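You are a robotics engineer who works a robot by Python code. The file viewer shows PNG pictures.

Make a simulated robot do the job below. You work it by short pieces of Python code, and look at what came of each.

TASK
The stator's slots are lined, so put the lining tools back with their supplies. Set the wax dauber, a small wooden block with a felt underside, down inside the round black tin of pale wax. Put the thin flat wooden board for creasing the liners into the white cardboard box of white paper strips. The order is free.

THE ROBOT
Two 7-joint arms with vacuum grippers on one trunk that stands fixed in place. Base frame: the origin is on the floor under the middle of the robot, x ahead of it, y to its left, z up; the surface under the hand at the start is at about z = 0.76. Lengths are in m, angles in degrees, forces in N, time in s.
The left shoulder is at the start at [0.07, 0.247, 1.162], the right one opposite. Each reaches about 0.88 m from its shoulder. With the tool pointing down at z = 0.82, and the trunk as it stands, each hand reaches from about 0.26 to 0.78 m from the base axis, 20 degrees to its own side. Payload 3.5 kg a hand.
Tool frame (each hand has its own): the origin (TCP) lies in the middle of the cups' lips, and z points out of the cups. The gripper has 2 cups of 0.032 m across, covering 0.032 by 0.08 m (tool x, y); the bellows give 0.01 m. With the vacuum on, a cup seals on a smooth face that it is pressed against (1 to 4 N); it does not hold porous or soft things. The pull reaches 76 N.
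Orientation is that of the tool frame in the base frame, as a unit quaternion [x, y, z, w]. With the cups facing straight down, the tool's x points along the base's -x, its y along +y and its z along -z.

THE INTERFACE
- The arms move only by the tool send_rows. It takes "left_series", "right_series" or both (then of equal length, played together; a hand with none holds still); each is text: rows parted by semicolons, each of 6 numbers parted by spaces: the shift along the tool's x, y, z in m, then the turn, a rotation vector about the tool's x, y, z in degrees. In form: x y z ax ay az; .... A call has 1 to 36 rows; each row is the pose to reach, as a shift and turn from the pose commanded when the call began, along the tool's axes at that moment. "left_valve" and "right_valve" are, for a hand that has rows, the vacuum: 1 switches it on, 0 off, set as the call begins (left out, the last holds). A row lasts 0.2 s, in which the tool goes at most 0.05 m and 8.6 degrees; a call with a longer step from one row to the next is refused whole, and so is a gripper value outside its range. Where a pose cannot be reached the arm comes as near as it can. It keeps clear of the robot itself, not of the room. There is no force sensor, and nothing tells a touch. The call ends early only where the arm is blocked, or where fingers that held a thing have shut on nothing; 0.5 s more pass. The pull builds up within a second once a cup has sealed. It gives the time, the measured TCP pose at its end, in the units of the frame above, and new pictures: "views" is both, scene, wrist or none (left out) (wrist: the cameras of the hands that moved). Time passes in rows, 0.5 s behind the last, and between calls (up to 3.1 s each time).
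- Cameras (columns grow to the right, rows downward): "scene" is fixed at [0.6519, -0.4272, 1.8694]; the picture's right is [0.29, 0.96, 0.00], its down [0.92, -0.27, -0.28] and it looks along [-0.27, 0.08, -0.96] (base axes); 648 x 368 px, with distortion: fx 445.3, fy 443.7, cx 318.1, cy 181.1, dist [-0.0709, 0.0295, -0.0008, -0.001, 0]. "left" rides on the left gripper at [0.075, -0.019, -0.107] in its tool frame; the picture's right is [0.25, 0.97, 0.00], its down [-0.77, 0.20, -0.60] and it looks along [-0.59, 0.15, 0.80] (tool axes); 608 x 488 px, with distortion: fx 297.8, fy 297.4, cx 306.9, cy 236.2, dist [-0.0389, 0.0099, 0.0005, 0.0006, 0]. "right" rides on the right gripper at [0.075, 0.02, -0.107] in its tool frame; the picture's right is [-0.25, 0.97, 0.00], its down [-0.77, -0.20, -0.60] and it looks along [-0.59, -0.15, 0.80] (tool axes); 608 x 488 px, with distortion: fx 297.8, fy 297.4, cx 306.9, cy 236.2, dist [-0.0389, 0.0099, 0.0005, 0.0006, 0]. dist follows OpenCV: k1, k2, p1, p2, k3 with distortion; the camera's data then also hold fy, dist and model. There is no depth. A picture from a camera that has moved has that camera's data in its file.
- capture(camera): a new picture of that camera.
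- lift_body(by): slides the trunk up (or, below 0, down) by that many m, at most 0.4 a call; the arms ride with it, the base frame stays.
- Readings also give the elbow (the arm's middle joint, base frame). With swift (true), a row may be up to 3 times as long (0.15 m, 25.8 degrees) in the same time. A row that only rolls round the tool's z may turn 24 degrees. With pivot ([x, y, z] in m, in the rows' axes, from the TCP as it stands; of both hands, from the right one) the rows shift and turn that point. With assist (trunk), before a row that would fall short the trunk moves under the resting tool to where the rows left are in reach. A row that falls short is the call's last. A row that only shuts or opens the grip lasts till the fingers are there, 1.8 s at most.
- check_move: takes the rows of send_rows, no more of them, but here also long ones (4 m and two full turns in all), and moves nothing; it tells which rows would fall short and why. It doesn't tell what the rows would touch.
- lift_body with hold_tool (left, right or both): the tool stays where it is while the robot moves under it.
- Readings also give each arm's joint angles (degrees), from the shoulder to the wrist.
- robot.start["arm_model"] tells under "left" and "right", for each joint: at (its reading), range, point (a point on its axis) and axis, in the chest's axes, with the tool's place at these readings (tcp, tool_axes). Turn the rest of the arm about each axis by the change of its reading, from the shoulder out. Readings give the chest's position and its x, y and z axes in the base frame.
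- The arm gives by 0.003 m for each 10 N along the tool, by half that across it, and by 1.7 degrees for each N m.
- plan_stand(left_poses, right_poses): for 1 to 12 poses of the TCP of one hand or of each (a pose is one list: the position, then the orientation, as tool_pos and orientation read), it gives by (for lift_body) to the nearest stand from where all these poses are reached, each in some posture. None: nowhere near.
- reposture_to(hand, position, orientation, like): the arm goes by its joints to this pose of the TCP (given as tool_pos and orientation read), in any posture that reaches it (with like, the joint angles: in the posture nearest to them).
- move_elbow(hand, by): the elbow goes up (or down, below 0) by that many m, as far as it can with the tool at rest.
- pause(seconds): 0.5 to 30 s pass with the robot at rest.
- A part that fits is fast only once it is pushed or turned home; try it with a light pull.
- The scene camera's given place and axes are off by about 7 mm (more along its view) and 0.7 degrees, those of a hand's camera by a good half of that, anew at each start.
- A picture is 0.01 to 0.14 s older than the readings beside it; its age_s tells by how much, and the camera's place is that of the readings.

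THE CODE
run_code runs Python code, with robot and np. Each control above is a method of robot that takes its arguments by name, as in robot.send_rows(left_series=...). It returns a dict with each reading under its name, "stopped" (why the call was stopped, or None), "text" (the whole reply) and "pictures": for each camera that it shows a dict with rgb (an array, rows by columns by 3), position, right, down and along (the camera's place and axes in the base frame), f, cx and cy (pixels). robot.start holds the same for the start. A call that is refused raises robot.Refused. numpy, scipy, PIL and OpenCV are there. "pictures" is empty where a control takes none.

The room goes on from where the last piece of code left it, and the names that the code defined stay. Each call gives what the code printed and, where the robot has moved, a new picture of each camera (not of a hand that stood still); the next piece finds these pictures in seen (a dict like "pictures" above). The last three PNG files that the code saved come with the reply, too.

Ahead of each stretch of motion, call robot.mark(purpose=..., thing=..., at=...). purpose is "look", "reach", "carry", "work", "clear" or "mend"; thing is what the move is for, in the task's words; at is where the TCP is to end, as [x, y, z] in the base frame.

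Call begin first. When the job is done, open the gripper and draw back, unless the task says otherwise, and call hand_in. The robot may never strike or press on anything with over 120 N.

Request:
begin()

```text
The code runs in /workdir/runs/start0.
t: 0.0
left_tool_pos: [0.523, -0.0691, 1.1524]
left_orientation: [-0.001, 1.0, 0.0, 0.001]
left_joint angles: [140.8, -14.9, 51.8, 69.3, 56.4, -63.3, -3.6]
left_elbow: [0.2997, 0.1323, 1.4149]
right_tool_pos: [0.3179, -0.4754, 1.0256]
right_orientation: [0.001, 1.0, 0.0, 0.0]
right_joint angles: [153.2, 1.2, -54.9, 131.3, -24.2, -29.2, -39.5]
right_elbow: [0.2437, -0.2819, 1.4734]
trunk travel left (down, up): [-0.658, 0.182]
chest position: [-0.0006, -0.0001, 1.1634]
chest axes: [[1.0, 0.0002, -0.0001], [-0.0002, 1.0, 0.0002], [0.0001, -0.0002, 1.0]]
at 0 s; pictures: scene, right, left
```

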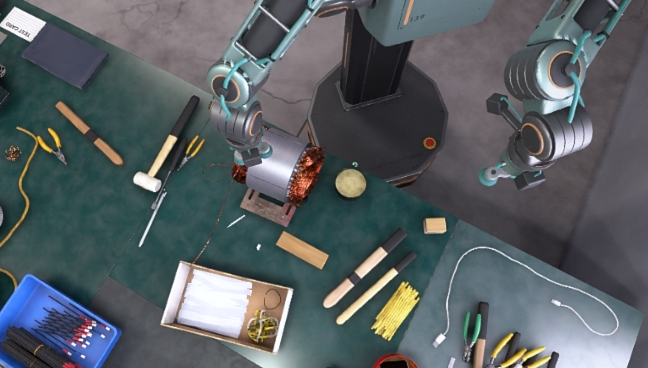

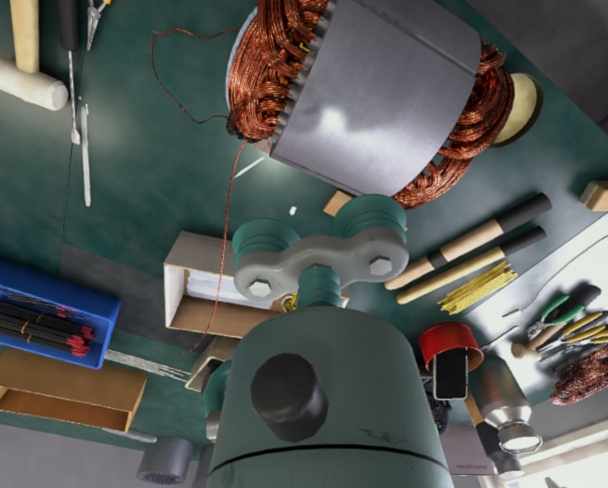

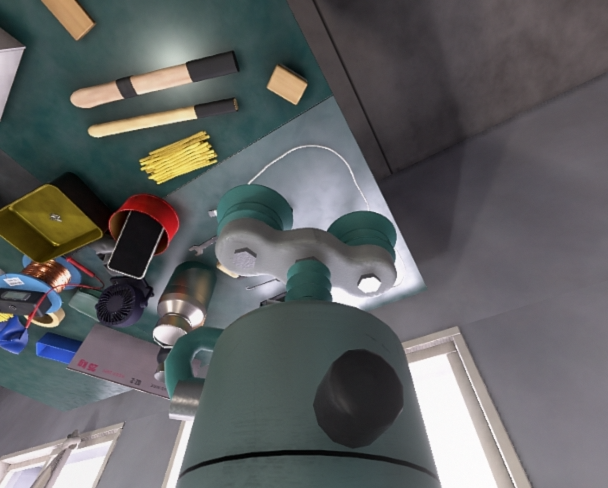

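```python
import cv2, json
from PIL import Image
S=robot.start
print(S.keys())
print(S['text'])
for k,p in S['pictures'].items():
    print(k,{a:b for a,b in p.items() if a!='rgb'})
print(S['arm_model'])
def save(name,rgb,box=None,s=3):
    im=Image.fromarray(np.asarray(rgb).astype(np.uint8))
    if box: im=im.crop(box)
    im=im.resize((int(im.width*s),int(im.height*s)),Image.BICUBIC); im.save(name)
P0=S['pictures']
save('a.png',P0['scene']['rgb'],(140,110,480,368),4)
save('b.png',P0['left']['rgb'],None,2)
save('c.png',P0['right']['rgb'],None,2)
```

```text
dict_keys(['stopped', 'text', 't', 'left_tool_pos', 'left_orientation', 'left_joint angles', 'left_elbow', 'right_tool_pos', 'right_orientation', 'right_joint angles', 'right_elbow', 'trunk travel left (down, up)', 'chest position', 'chest axes', 'pictures', 'arm_model'])
t: 0.0
left_tool_pos: [0.523, -0.0691, 1.1524]
left_orientation: [-0.001, 1.0, 0.0, 0.001]
left_joint angles: [140.8, -14.9, 51.8, 69.3, 56.4, -63.3, -3.6]
left_elbow: [0.2997, 0.1323, 1.4149]
right_tool_pos: [0.3179, -0.4754, 1.0256]
right_orientation: [0.001, 1.0, 0.0, 0.0]
right_joint angles: [153.2, 1.2, -54.9, 131.3, -24.2, -29.2, -39.5]
right_elbow: [0.2437, -0.2819, 1.4734]
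trunk travel left (down, up): [-0.658, 0.182]
chest position: [-0.0006, -0.0001, 1.1634]
chest axes: [[1.0, 0.0002, -0.0001], [-0.0002, 1.0, 0.0002], [0.0001, -0.0002, 1.0]]
scene {'position': array([ 0.6519, -0.4272,  1.8694]), 'right': array([0.2863, 0.9581, 0.    ]), 'down': array([ 0.9199, -0.2749, -0.2797]), 'along': array([-0.268 ,  0.0801, -0.9601]), 'f': 445.3, 'cx': 318.1, 'cy': 181.1, 'fy': 443.7, 'dist': array([-0.0709,  0.0295, -0.0008, -0.001 ,  0.    ]), 'model': 'radial', 'age_s': 0.043}
right {'position': array([ 0.2447, -0.4546,  1.1328]), 'right': array([0.2551, 0.9669, 0.0011]), 'down': array([ 0.7697, -0.2037,  0.6049]), 'along': array([ 0.5852, -0.1535, -0.7962]), 'f': 297.8, 'cx': 306.9, 'cy': 236.2, 'fy': 297.4, 'dist': array([-0.0389,  0.0099,  0.0005,  0.0006,  0.    ]), 'model': 'radial', 'age_s': 0.026}
left {'position': array([ 0.4481, -0.0878,  1.2599]), 'right': array([-0.2515,  0.9678, -0.0016]), 'down': array([0.7701, 0.2012, 0.6053]), 'along': array([ 0.5862,  0.1509, -0.796 ]), 'f': 297.8, 'cx': 306.9, 'cy': 236.2, 'fy': 297.4, 'dist': array([-0.0389,  0.0099,  0.0005,  0.0006,  0.    ]), 'model': 'radial', 'age_s': 0.031}
{'left': {'at': [140.76, -14.86, 51.8, 69.27, 56.44, -63.31, -3.6], 'range': [[-66.0, 170.0], [-23.0, 147.0], [-147.0, 147.0], [2.0, 144.0], [-84.0, 84.0], [-115.0, 115.0], [-172.0, 172.0]], 'point': [[0.0699, 0.1744, 0.0], [0.0699, 0.2469, 0.0], [0.1354, 0.2195, 0.0803], [0.2992, 0.1318, 0.2505], [0.4527, -0.0725, 0.2151], [0.522, -0.0682, 0.1803], [0.5221, -0.0683, 0.1253]], 'axis': [[0.0, -1.0, 0.0002], [-0.7745, 0.0001, 0.6325], [-0.6114, 0.2563, -0.7487], [0.709, 0.5977, -0.3743], [0.4474, 0.0292, 0.8939], [0.0625, -0.998, 0.0013], [-0.0011, 0.0012, 1.0]], 'slides': [False, False, False, False, False, False, False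], 'tcp': [0.5222, -0.0684, -0.0097], 'tool_axes': [[-1.0, 0.0004, -0.0011], [0.0004, 1.0, -0.0012], [0.0011, -0.0012, -1.0]]}, 'right': {'at': [153.19, 1.25, -54.85, 131.32, -24.22, -29.19, -39.54], 'range': [[-66.0, 170.0], [-23.0, 147.0], [-147.0, 147.0], [2.0, 144.0], [-84.0, 84.0], [-115.0, 115.0], [-172.0, 172.0]], 'point': [[0.0699, -0.174, 0.0001], [0.0699, -0.2465, 0.0001], [0.1182, -0.2488, 0.0958], [0.2467, -0.2796, 0.3103], [0.2886, -0.4505, 0.1217], [0.3179, -0.4746, 0.0539], [0.3179, -0.4746, -0.0011]], 'axis': [[0.0, -1.0, 0.0002], [0.8925, -0.0001, -0.451], [0.4509, -0.0216, 0.8923], [0.7354, 0.5755, -0.3577], [-0.6726, 0.556, -0.4884], [-0.637, -0.7709, -0.0004], [0.0009, -0.0002, -1.0]], 'slides': [False, False, False, False, False, False, False], 'tcp': [0.318, -0.4747, -0.1361], 'tool_axes': [[-1.0, 0.0005, -0.0009], [0.0005, 1.0, -0.0002], [0.0009, -0.0002, -1.0]]}}
at 0 s; pictures: a.png, b.png, c.png
```

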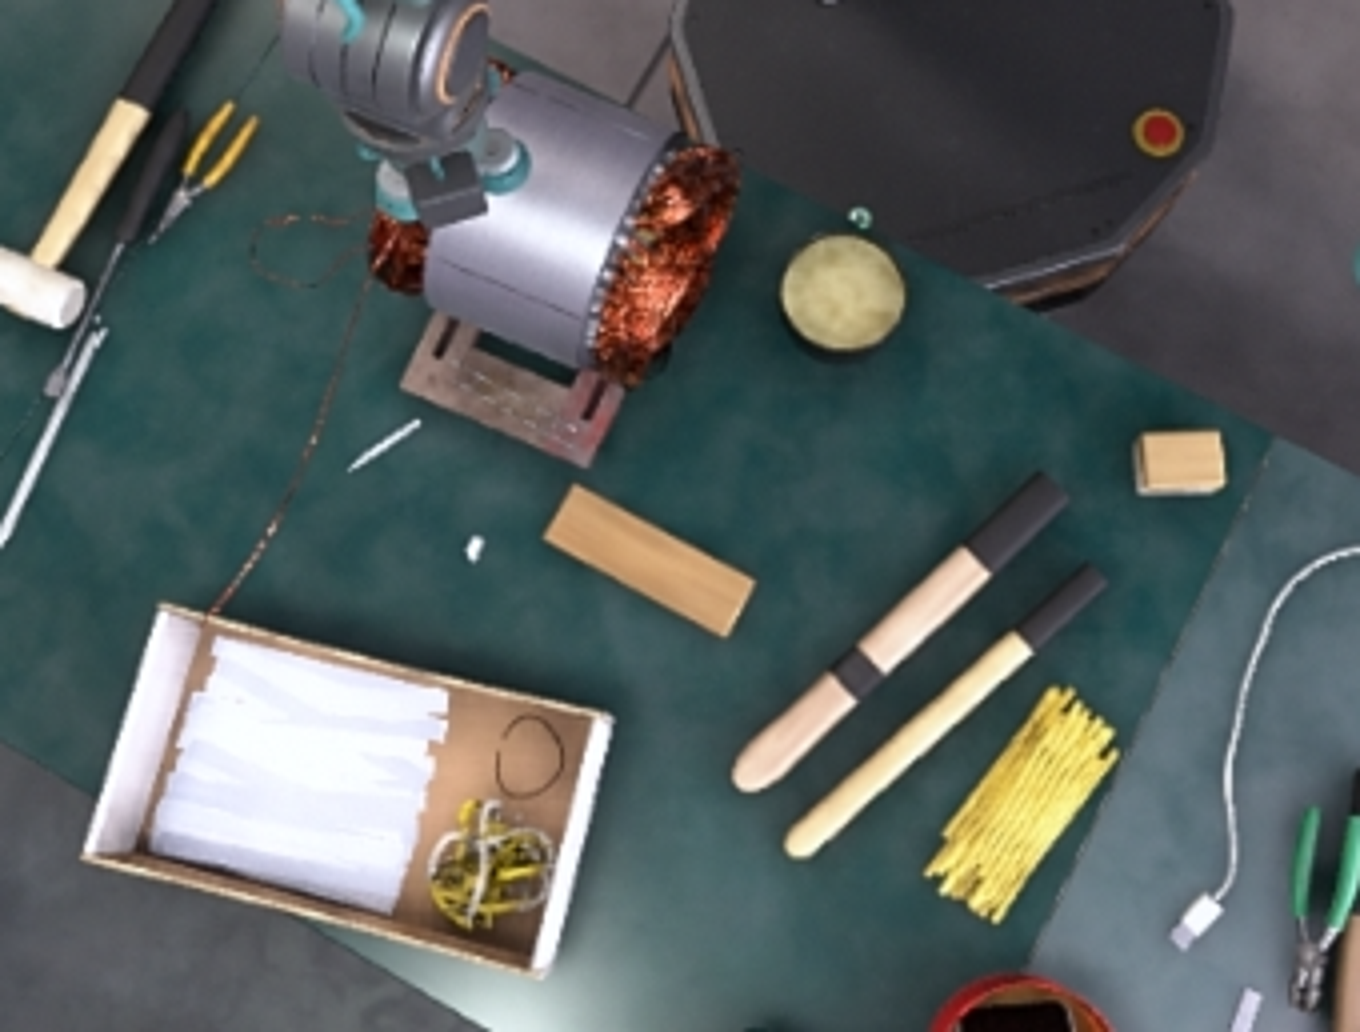

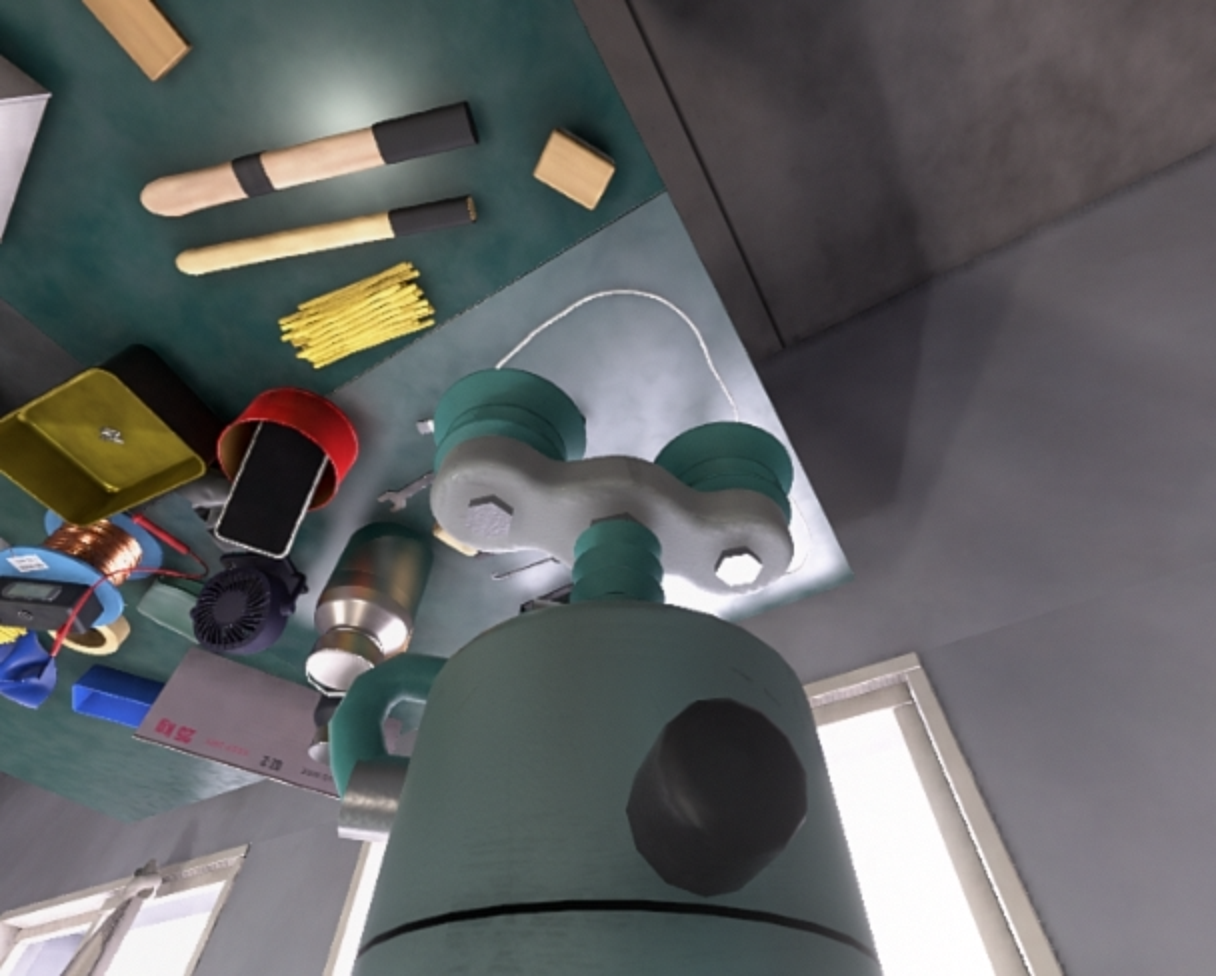

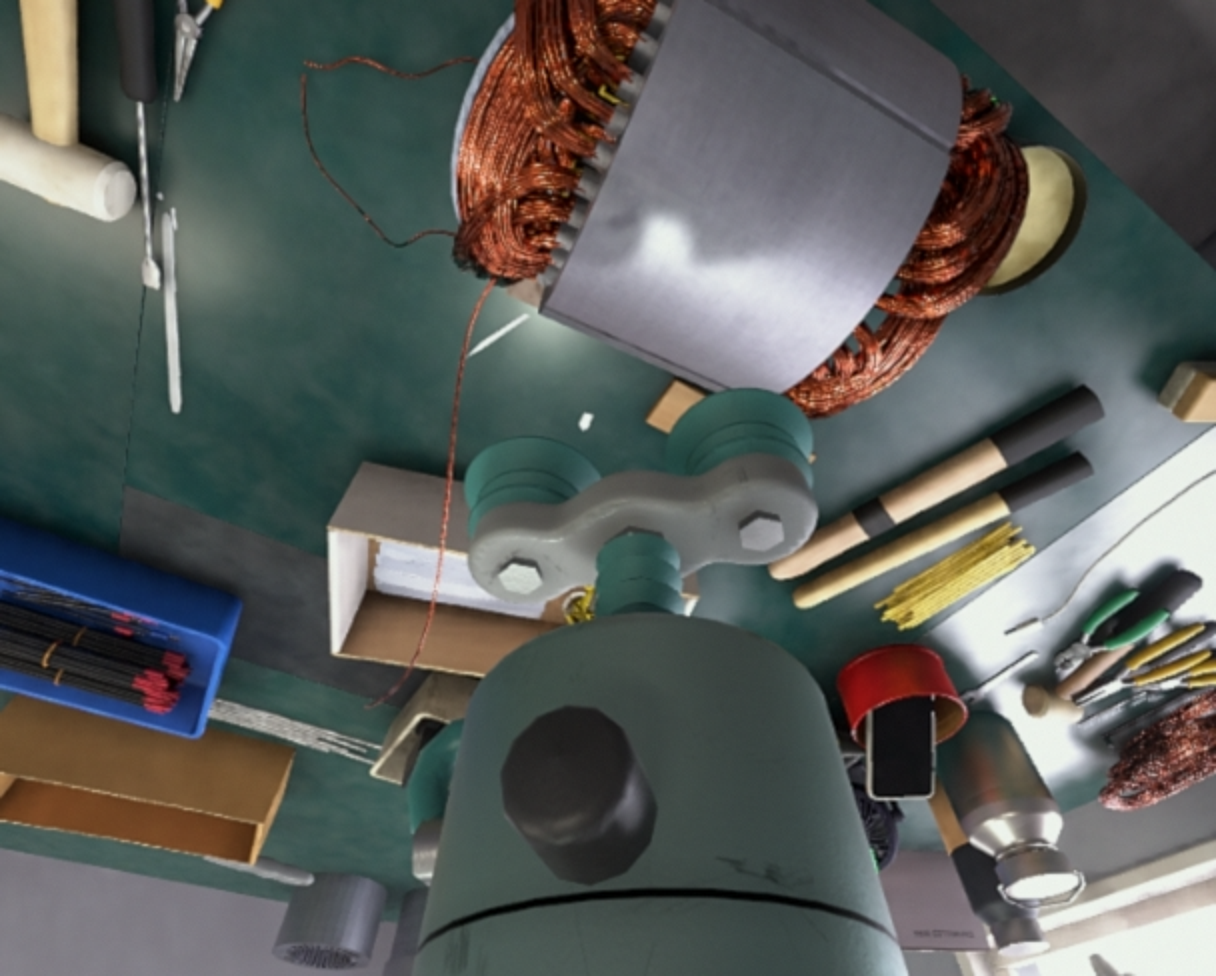

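```python
from scipy.spatial.transform import Rotation as Rot
def K(p): return np.array([[p['f'],0,p['cx']],[0,p['fy'],p['cy']],[0,0,1.]])
def Rm(p): return np.array([p['right'],p['down'],p['along']]).T
def ray(p,uv):
    n=cv2.undistortPointsIter(np.array([[uv]],float),K(p),np.array(p['dist']),None,None,(3,50,1e-10))[0,0] if hasattr(cv2,'undistortPointsIter') else cv2.undistortPoints(np.array([[uv]],float),K(p),np.array(p['dist']))[0,0]
    d=Rm(p)@np.array([n[0],n[1],1]); return np.array(p['position']),d/np.linalg.norm(d)
def onz(p,uv,z):
    o,d=ray(p,uv); return o+d*(z-o[2])/d[2]
def proj(p,X):
    X=np.atleast_2d(np.array(X,float)); c=(X-p['position'])@Rm(p)
    return cv2.projectPoints(c,np.zeros(3),np.zeros(3),K(p),np.array(p['dist']))[0][:,0]
def tri(obs):
    A=np.zeros((3,3));b=np.zeros(3);rs=[]
    for p,uv in obs:
        o,d=ray(p,uv);M=np.eye(3)-np.outer(d,d);A+=M;b+=M@o;rs.append((o,M))
    X=np.linalg.solve(A,b); return X,[np.linalg.norm(M@(X-o)) for o,M in rs]
def zoom(rgb,box,s=10,step=5):
    x0,y0,x1,y1=box
    im=np.asarray(rgb).astype(np.uint8)[y0:y1,x0:x1]
    im=cv2.resize(im,None,fx=s,fy=s,interpolation=cv2.INTER_CUBIC)
    im=cv2.copyMakeBorder(im,20,0,30,0,cv2.BORDER_CONSTANT,value=(255,255,255))
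    for x in range(x0,x1):
        if x%step==0:
            X=int((x-x0+.5)*s)+30; cv2.line(im,(X,14),(X,24),(255,0,0),1); cv2.putText(im,str(x),(X-11,11),0,0.36,(0,0,0))
            for y in range(y0,y1):
                if y%step==0: cv2.circle(im,(X,int((y-y0+.5)*s)+20),1,(255,0,0),-1)
    for y in range(y0,y1):
        if y%step==0:
            Y=int((y-y0+.5)*s)+20; cv2.line(im,(25,Y),(34,Y),(255,0,0),1); cv2.putText(im,str(y),(1,Y+4),0,0.36,(0,0,0))
    return im
def sheet(name,ims):
    H=max(i.shape[0] for i in ims)
    Image.fromarray(np.hstack([cv2.copyMakeBorder(i,0,H-i.shape[0],0,0,cv2.BORDER_CONSTANT) for i in ims])).save(name)
sc,L,R=P0['scene'],P0['left'],P0['right']
sheet('a.png',[zoom(sc['rgb'],(415,208,455,244),12),zoom(L['rgb'],(260,58,315,112),10),zoom(R['rgb'],(570,172,608,220),10)])
sheet('b.png',[zoom(sc['rgb'],(268,222,336,276),11),zoom(L['rgb'],(30,0,102,50),10)])
sheet('c.png',[zoom(sc['rgb'],(325,155,377,207),13),zoom(R['rgb'],(480,62,552,157),9)])
```

```text
at 0 s; pictures: a.png, b.png, c.png
```

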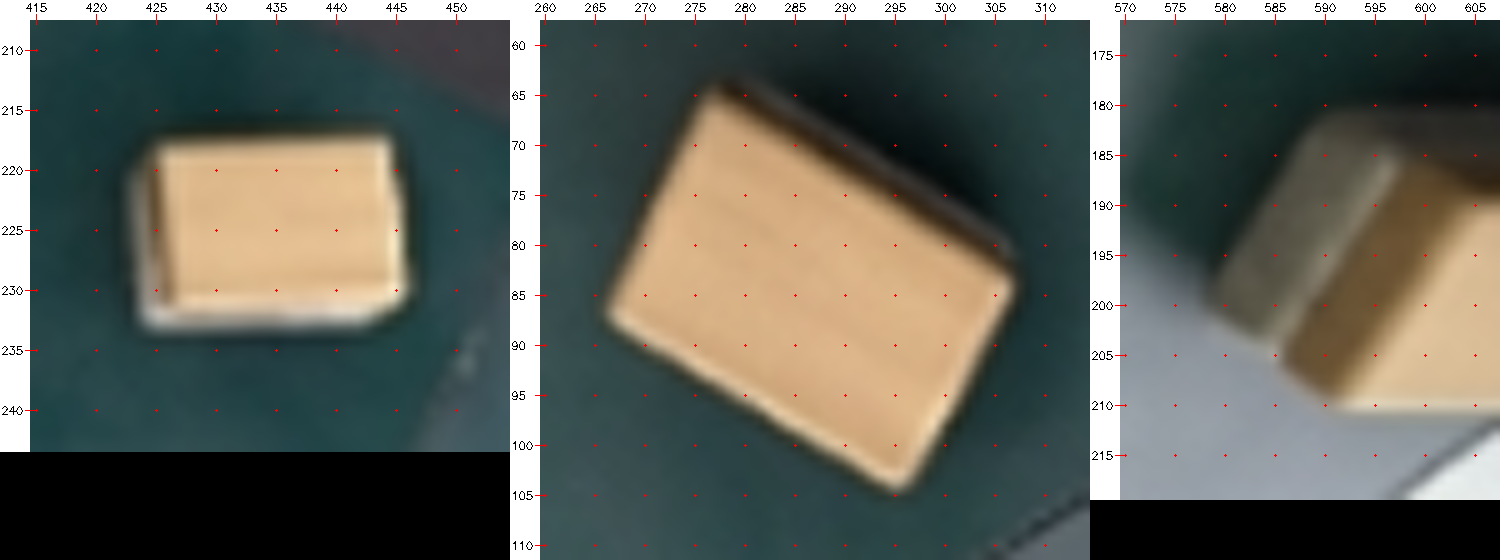

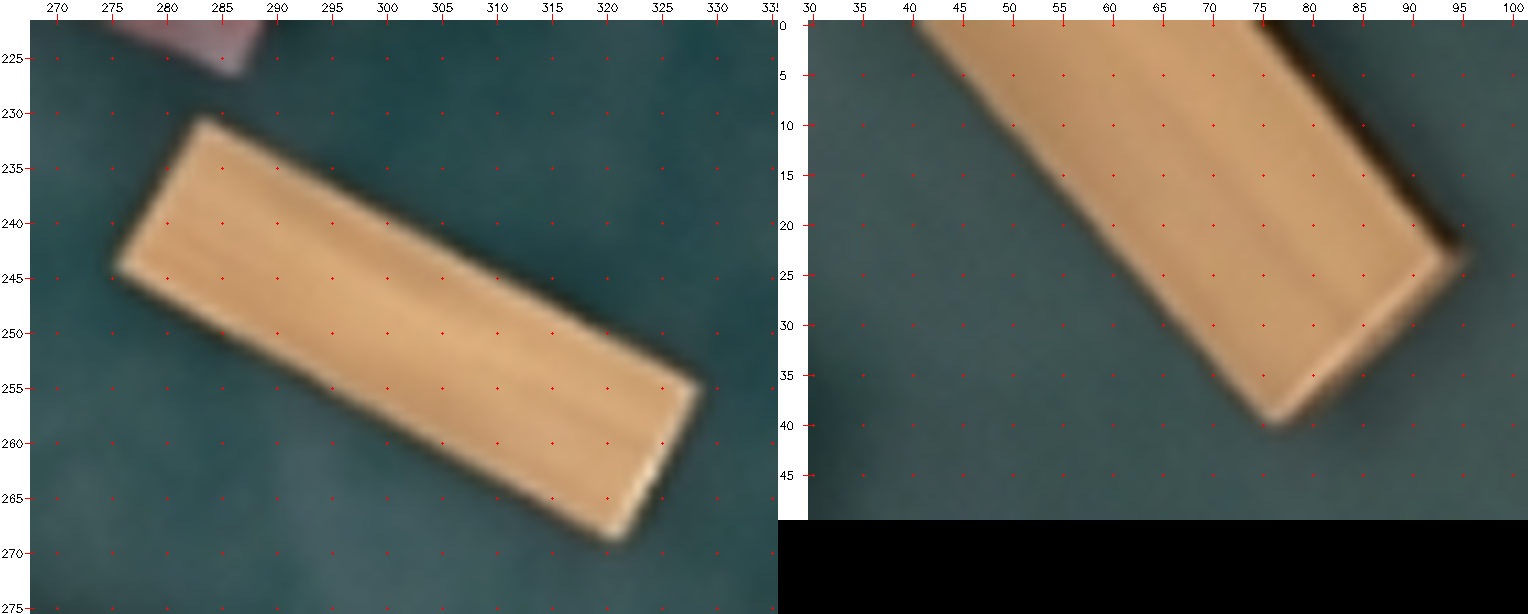

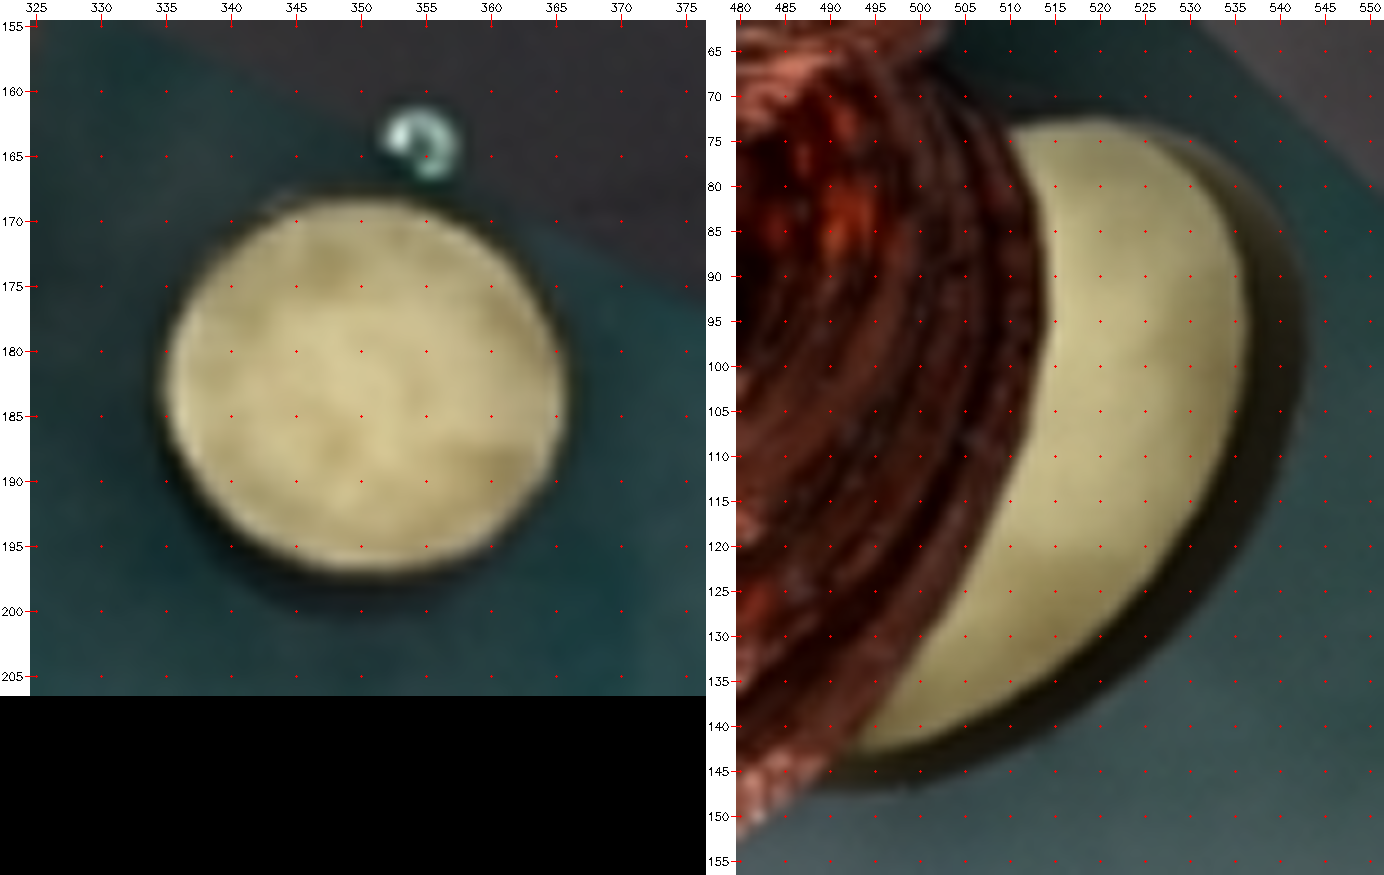

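```python
np.set_printoptions(precision=4,suppress=True)
bs=[(425.3,217.8),(444.5,217.2),(445.8,230.3),(426.5,231)]
bl=[(276.5,64.5),(307.3,83.5),(296,105),(265.8,87.3)]
for a,b in zip(bs,bl): print(tri([(sc,a),(L,b)]))
print('LR',tri([(L,bl[0]),(R,(603.5,190))]),tri([(L,bl[3]),(R,(591,210.5))]))
print('SR',tri([(sc,bs[0]),(R,(603.5,190))]),tri([(sc,bs[3]),(R,(591,210.5))]))
ds=[(283,230),(328.7,254.7),(321,269.3),(275,244.3)]
print(tri([(sc,ds[1]),(L,(93.5,23))]),tri([(sc,ds[2]),(L,(76,40.3))]))
for d in ds: print(onz(sc,d,.765))
for d in [(350.3,182.6),(335,182.6),(365.7,182.6)]: print(onz(sc,d,.78))
sheet('a.png',[zoom(sc['rgb'],(150,245,305,365),9,10)])
sheet('b.png',[zoom(R['rgb'],(150,120,370,370),5,10)])
sheet('c.png',[zoom(sc['rgb'],(180,110,335,280),7,10)])
```

```text
(array([ 0.5159, -0.1131,  0.7947]), [np.float64(0.00308896384720729), np.float64(0.0030889638472072554)])
(array([ 0.5286, -0.0659,  0.7919]), [np.float64(0.0026934770330058902), np.float64(0.0026934770330058855)])
(array([ 0.5608, -0.0748,  0.7929]), [np.float64(0.002430966661702177), np.float64(0.00243096666170222)])
(array([ 0.548 , -0.1222,  0.7955]), [np.float64(0.0030679752203062083), np.float64(0.0030679752203062374)])
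LR (array([ 0.5182, -0.1179,  0.7897]), [np.float64(0.004797953280777014), np.float64(0.004797953280776914)]) (array([ 0.5496, -0.1264,  0.791 ]), [np.float64(0.003547568096320949), np.float64(0.0035475680963210623)])
SR (array([ 0.521 , -0.1143,  0.7899]), [np.float64(0.00528808678921905), np.float64(0.005288086789219171)]) (array([ 0.5523, -0.1225,  0.7906]), [np.float64(0.004386046433522063), np.float64(0.004386046433522166)])
(array([ 0.5305, -0.3663,  0.7731]), [np.float64(0.003839538378172853), np.float64(0.003839538378172827)]) (array([ 0.5586, -0.3948,  0.7708]), [np.float64(0.004304724452216096), np.float64(0.004304724452216135)])
[ 0.4412 -0.456   0.765 ]
[ 0.5332 -0.3644  0.765 ]
[ 0.562  -0.3929  0.765 ]
[ 0.4703 -0.4847  0.765 ]
[ 0.3751 -0.2589  0.78  ]
[ 0.364  -0.2962  0.78  ]
[ 0.3864 -0.2212  0.78  ]
at 0 s; pictures: a.png, b.png, c.png
```

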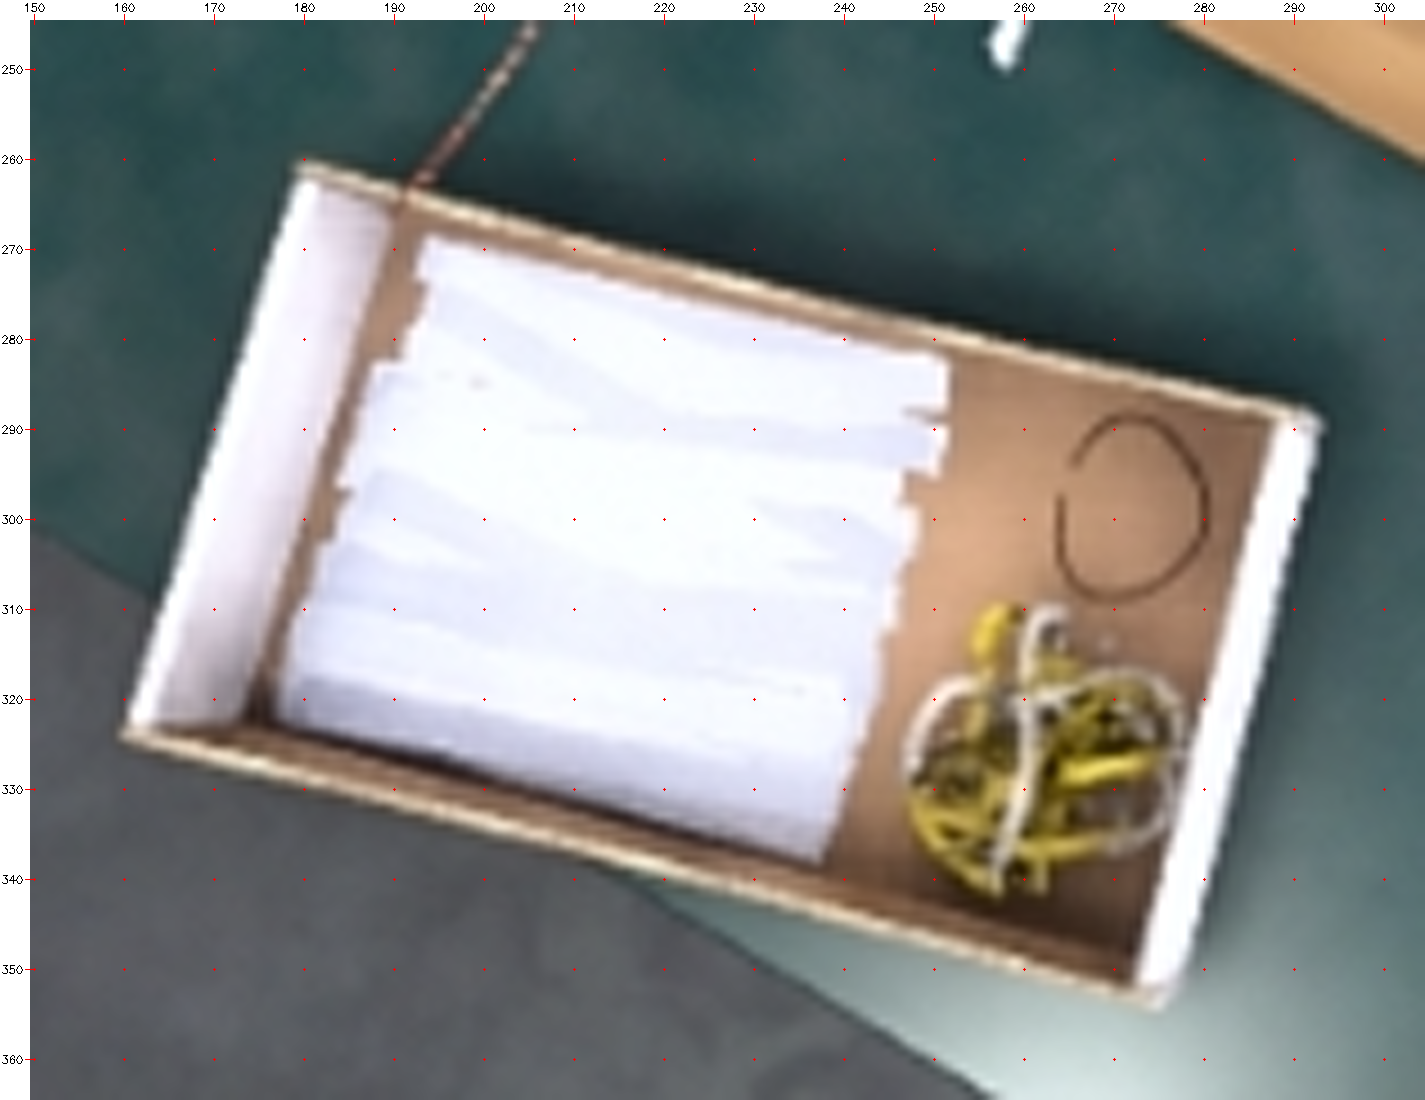

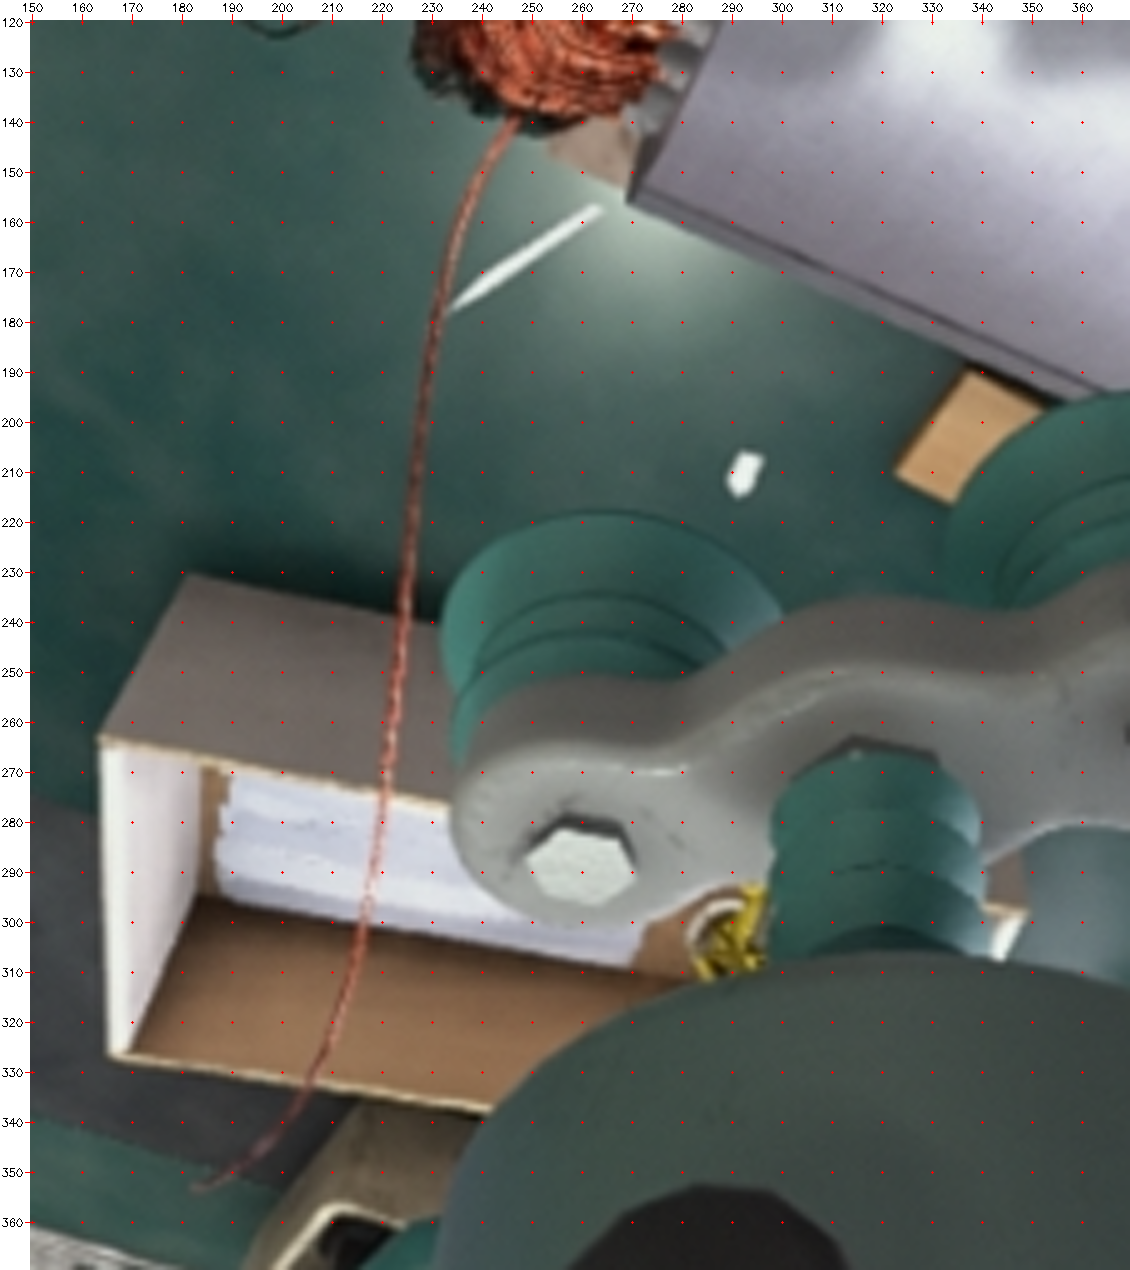

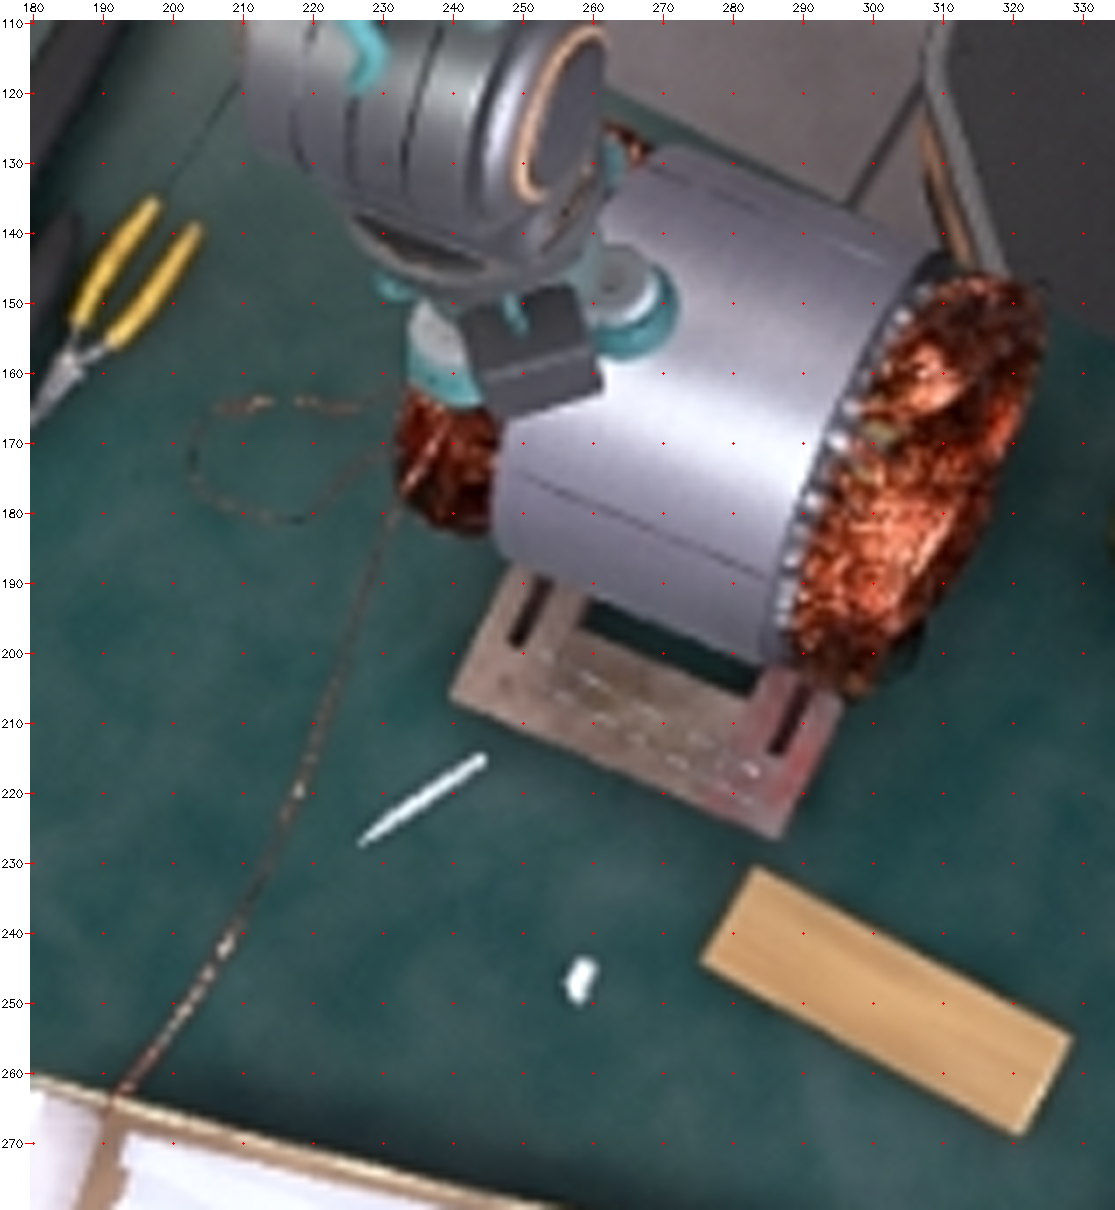

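```python
sheet('a.png',[zoom(sc['rgb'],(315,220,485,368),8,10)])
sheet('b.png',[zoom(L['rgb'],(0,20,260,240),5,10)])
sheet('c.png',[zoom(R['rgb'],(375,180,608,345),6,10)])
```

```text
at 0 s; pictures: a.png, b.png, c.png
```

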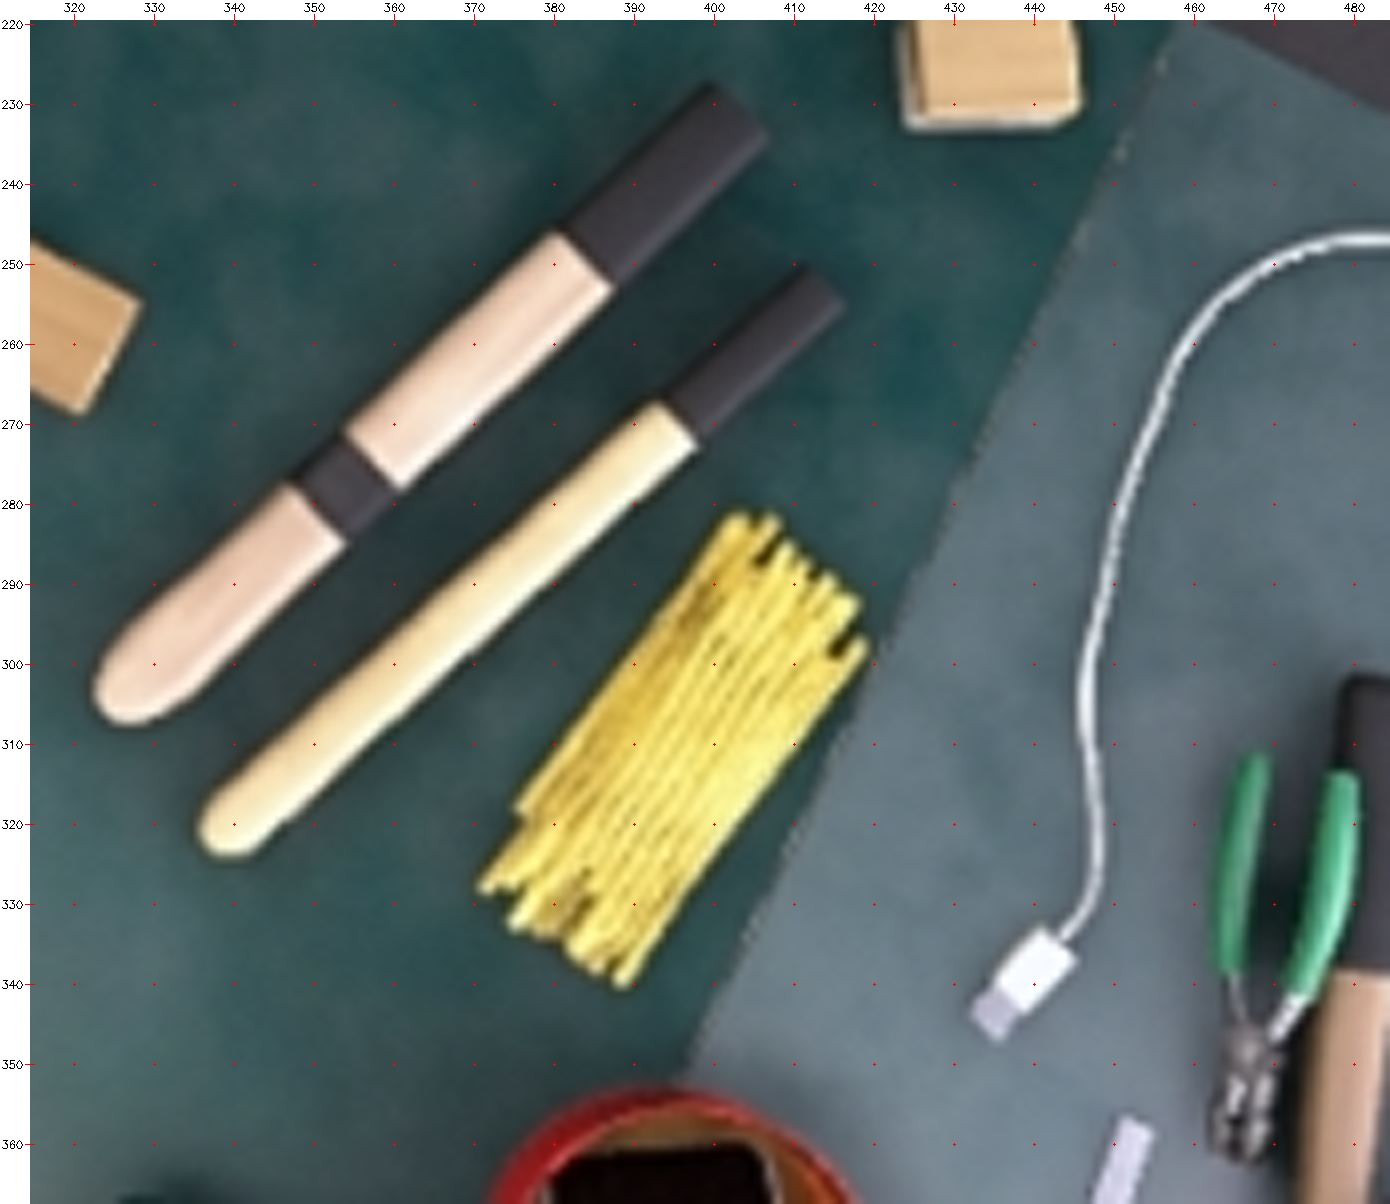

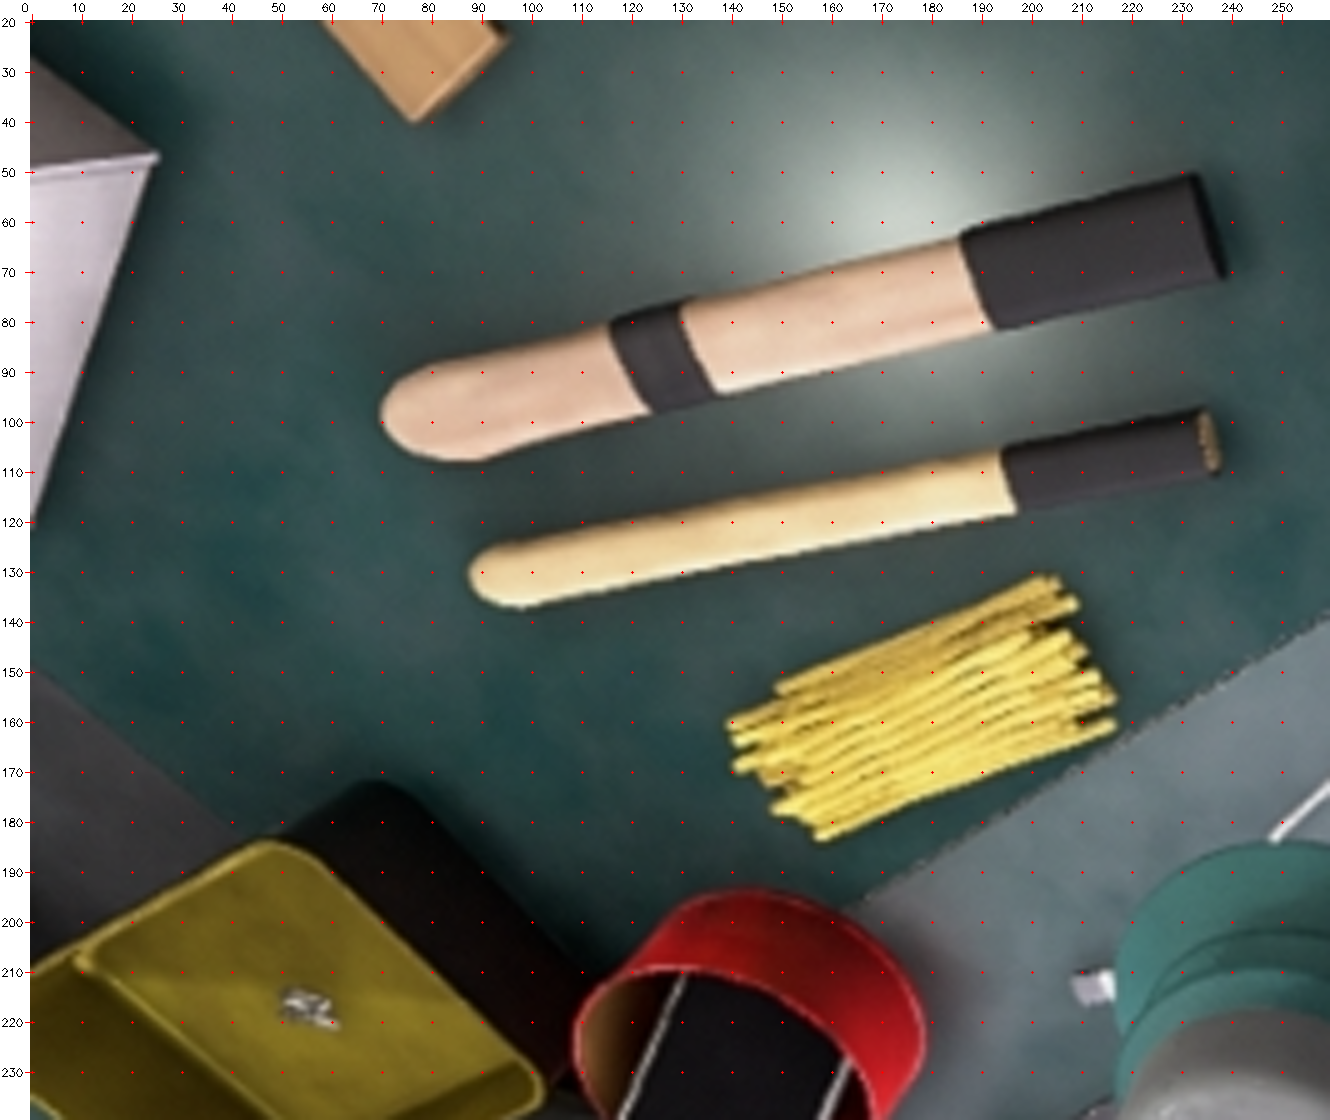

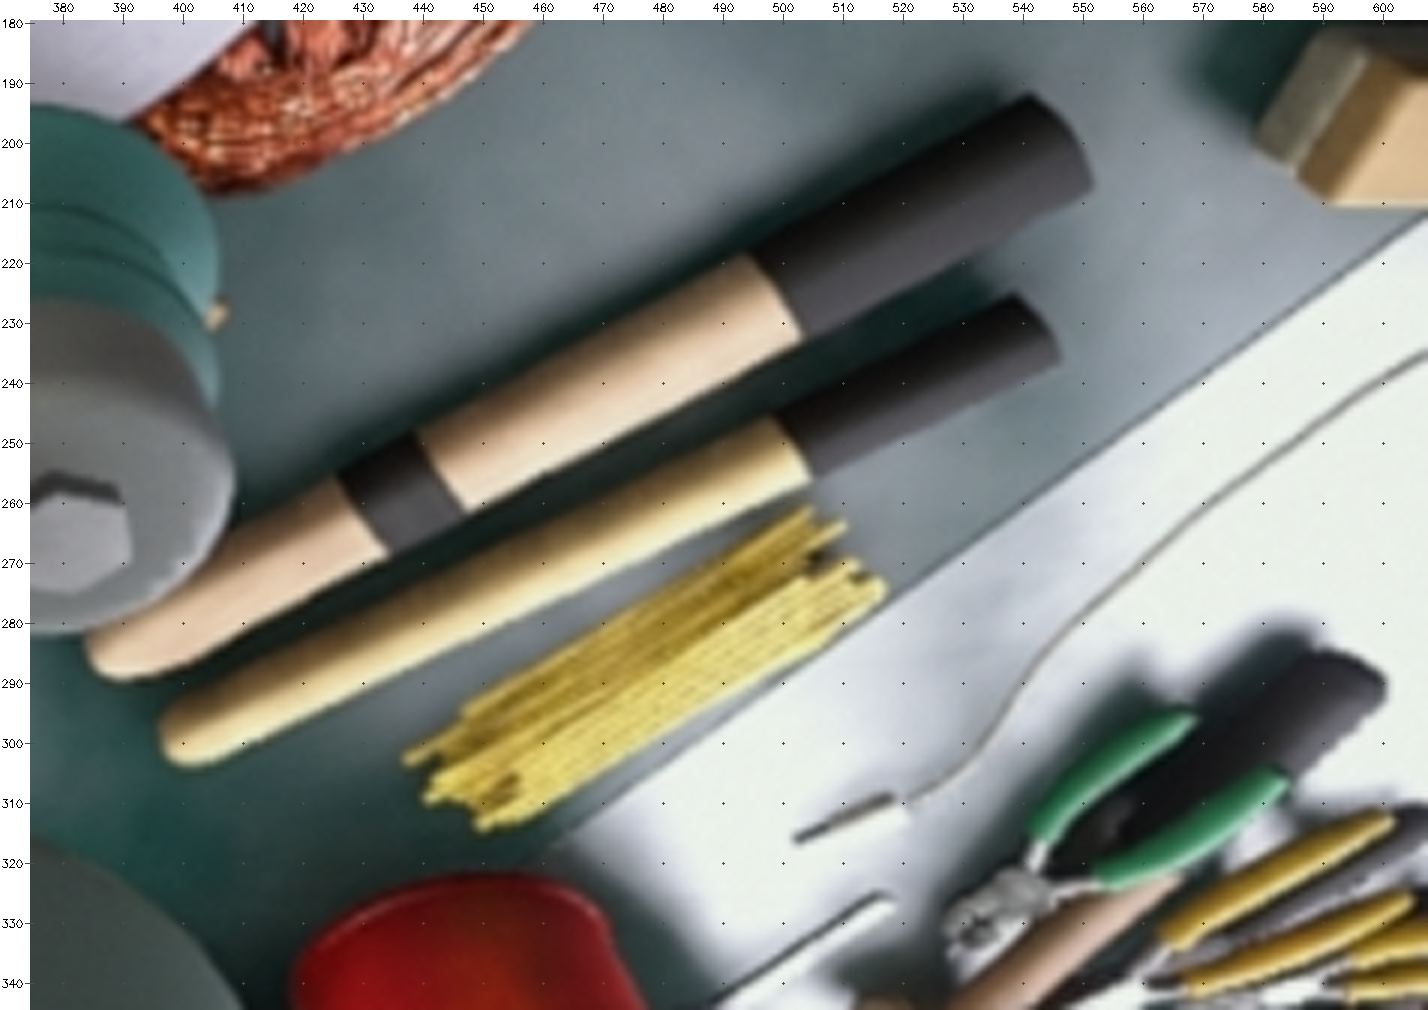

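```python
def pose(r,h): return np.array(r[h+'_tool_pos']),Rot.from_quat(r[h+'_orientation']).as_matrix()
def overlay(p,box,s,curves,step=10,col=(255,255,0)):
    im=zoom(p['rgb'],box,s,step)
    for c in curves:
        uv=proj(p,c)
        for u,v in uv:
            cv2.circle(im,(int(round((u-box[0]+.5)*s+30)),int(round((v-box[1]+.5)*s+20))),1,col,-1)
    return im
th=np.linspace(0,2*np.pi,60,endpoint=False)
def cups(t,Rt): return [t+np.c_[.016*np.cos(th),s*.024+.016*np.sin(th),0*th]@Rt.T for s in(-1,1)]
sheet('a.png',[overlay(L,(205,170,410,310),7,cups(*pose(S,'left')))])
sheet('b.png',[overlay(R,(220,180,425,320),7,cups(*pose(S,'right')))])
sheet('c.png',[overlay(sc,(220,125,285,180),11,cups(*pose(S,'right'))),overlay(sc,(470,150,545,205),11,cups(*pose(S,'left')))])
```

```text
at 0 s; pictures: a.png, b.png, c.png
```

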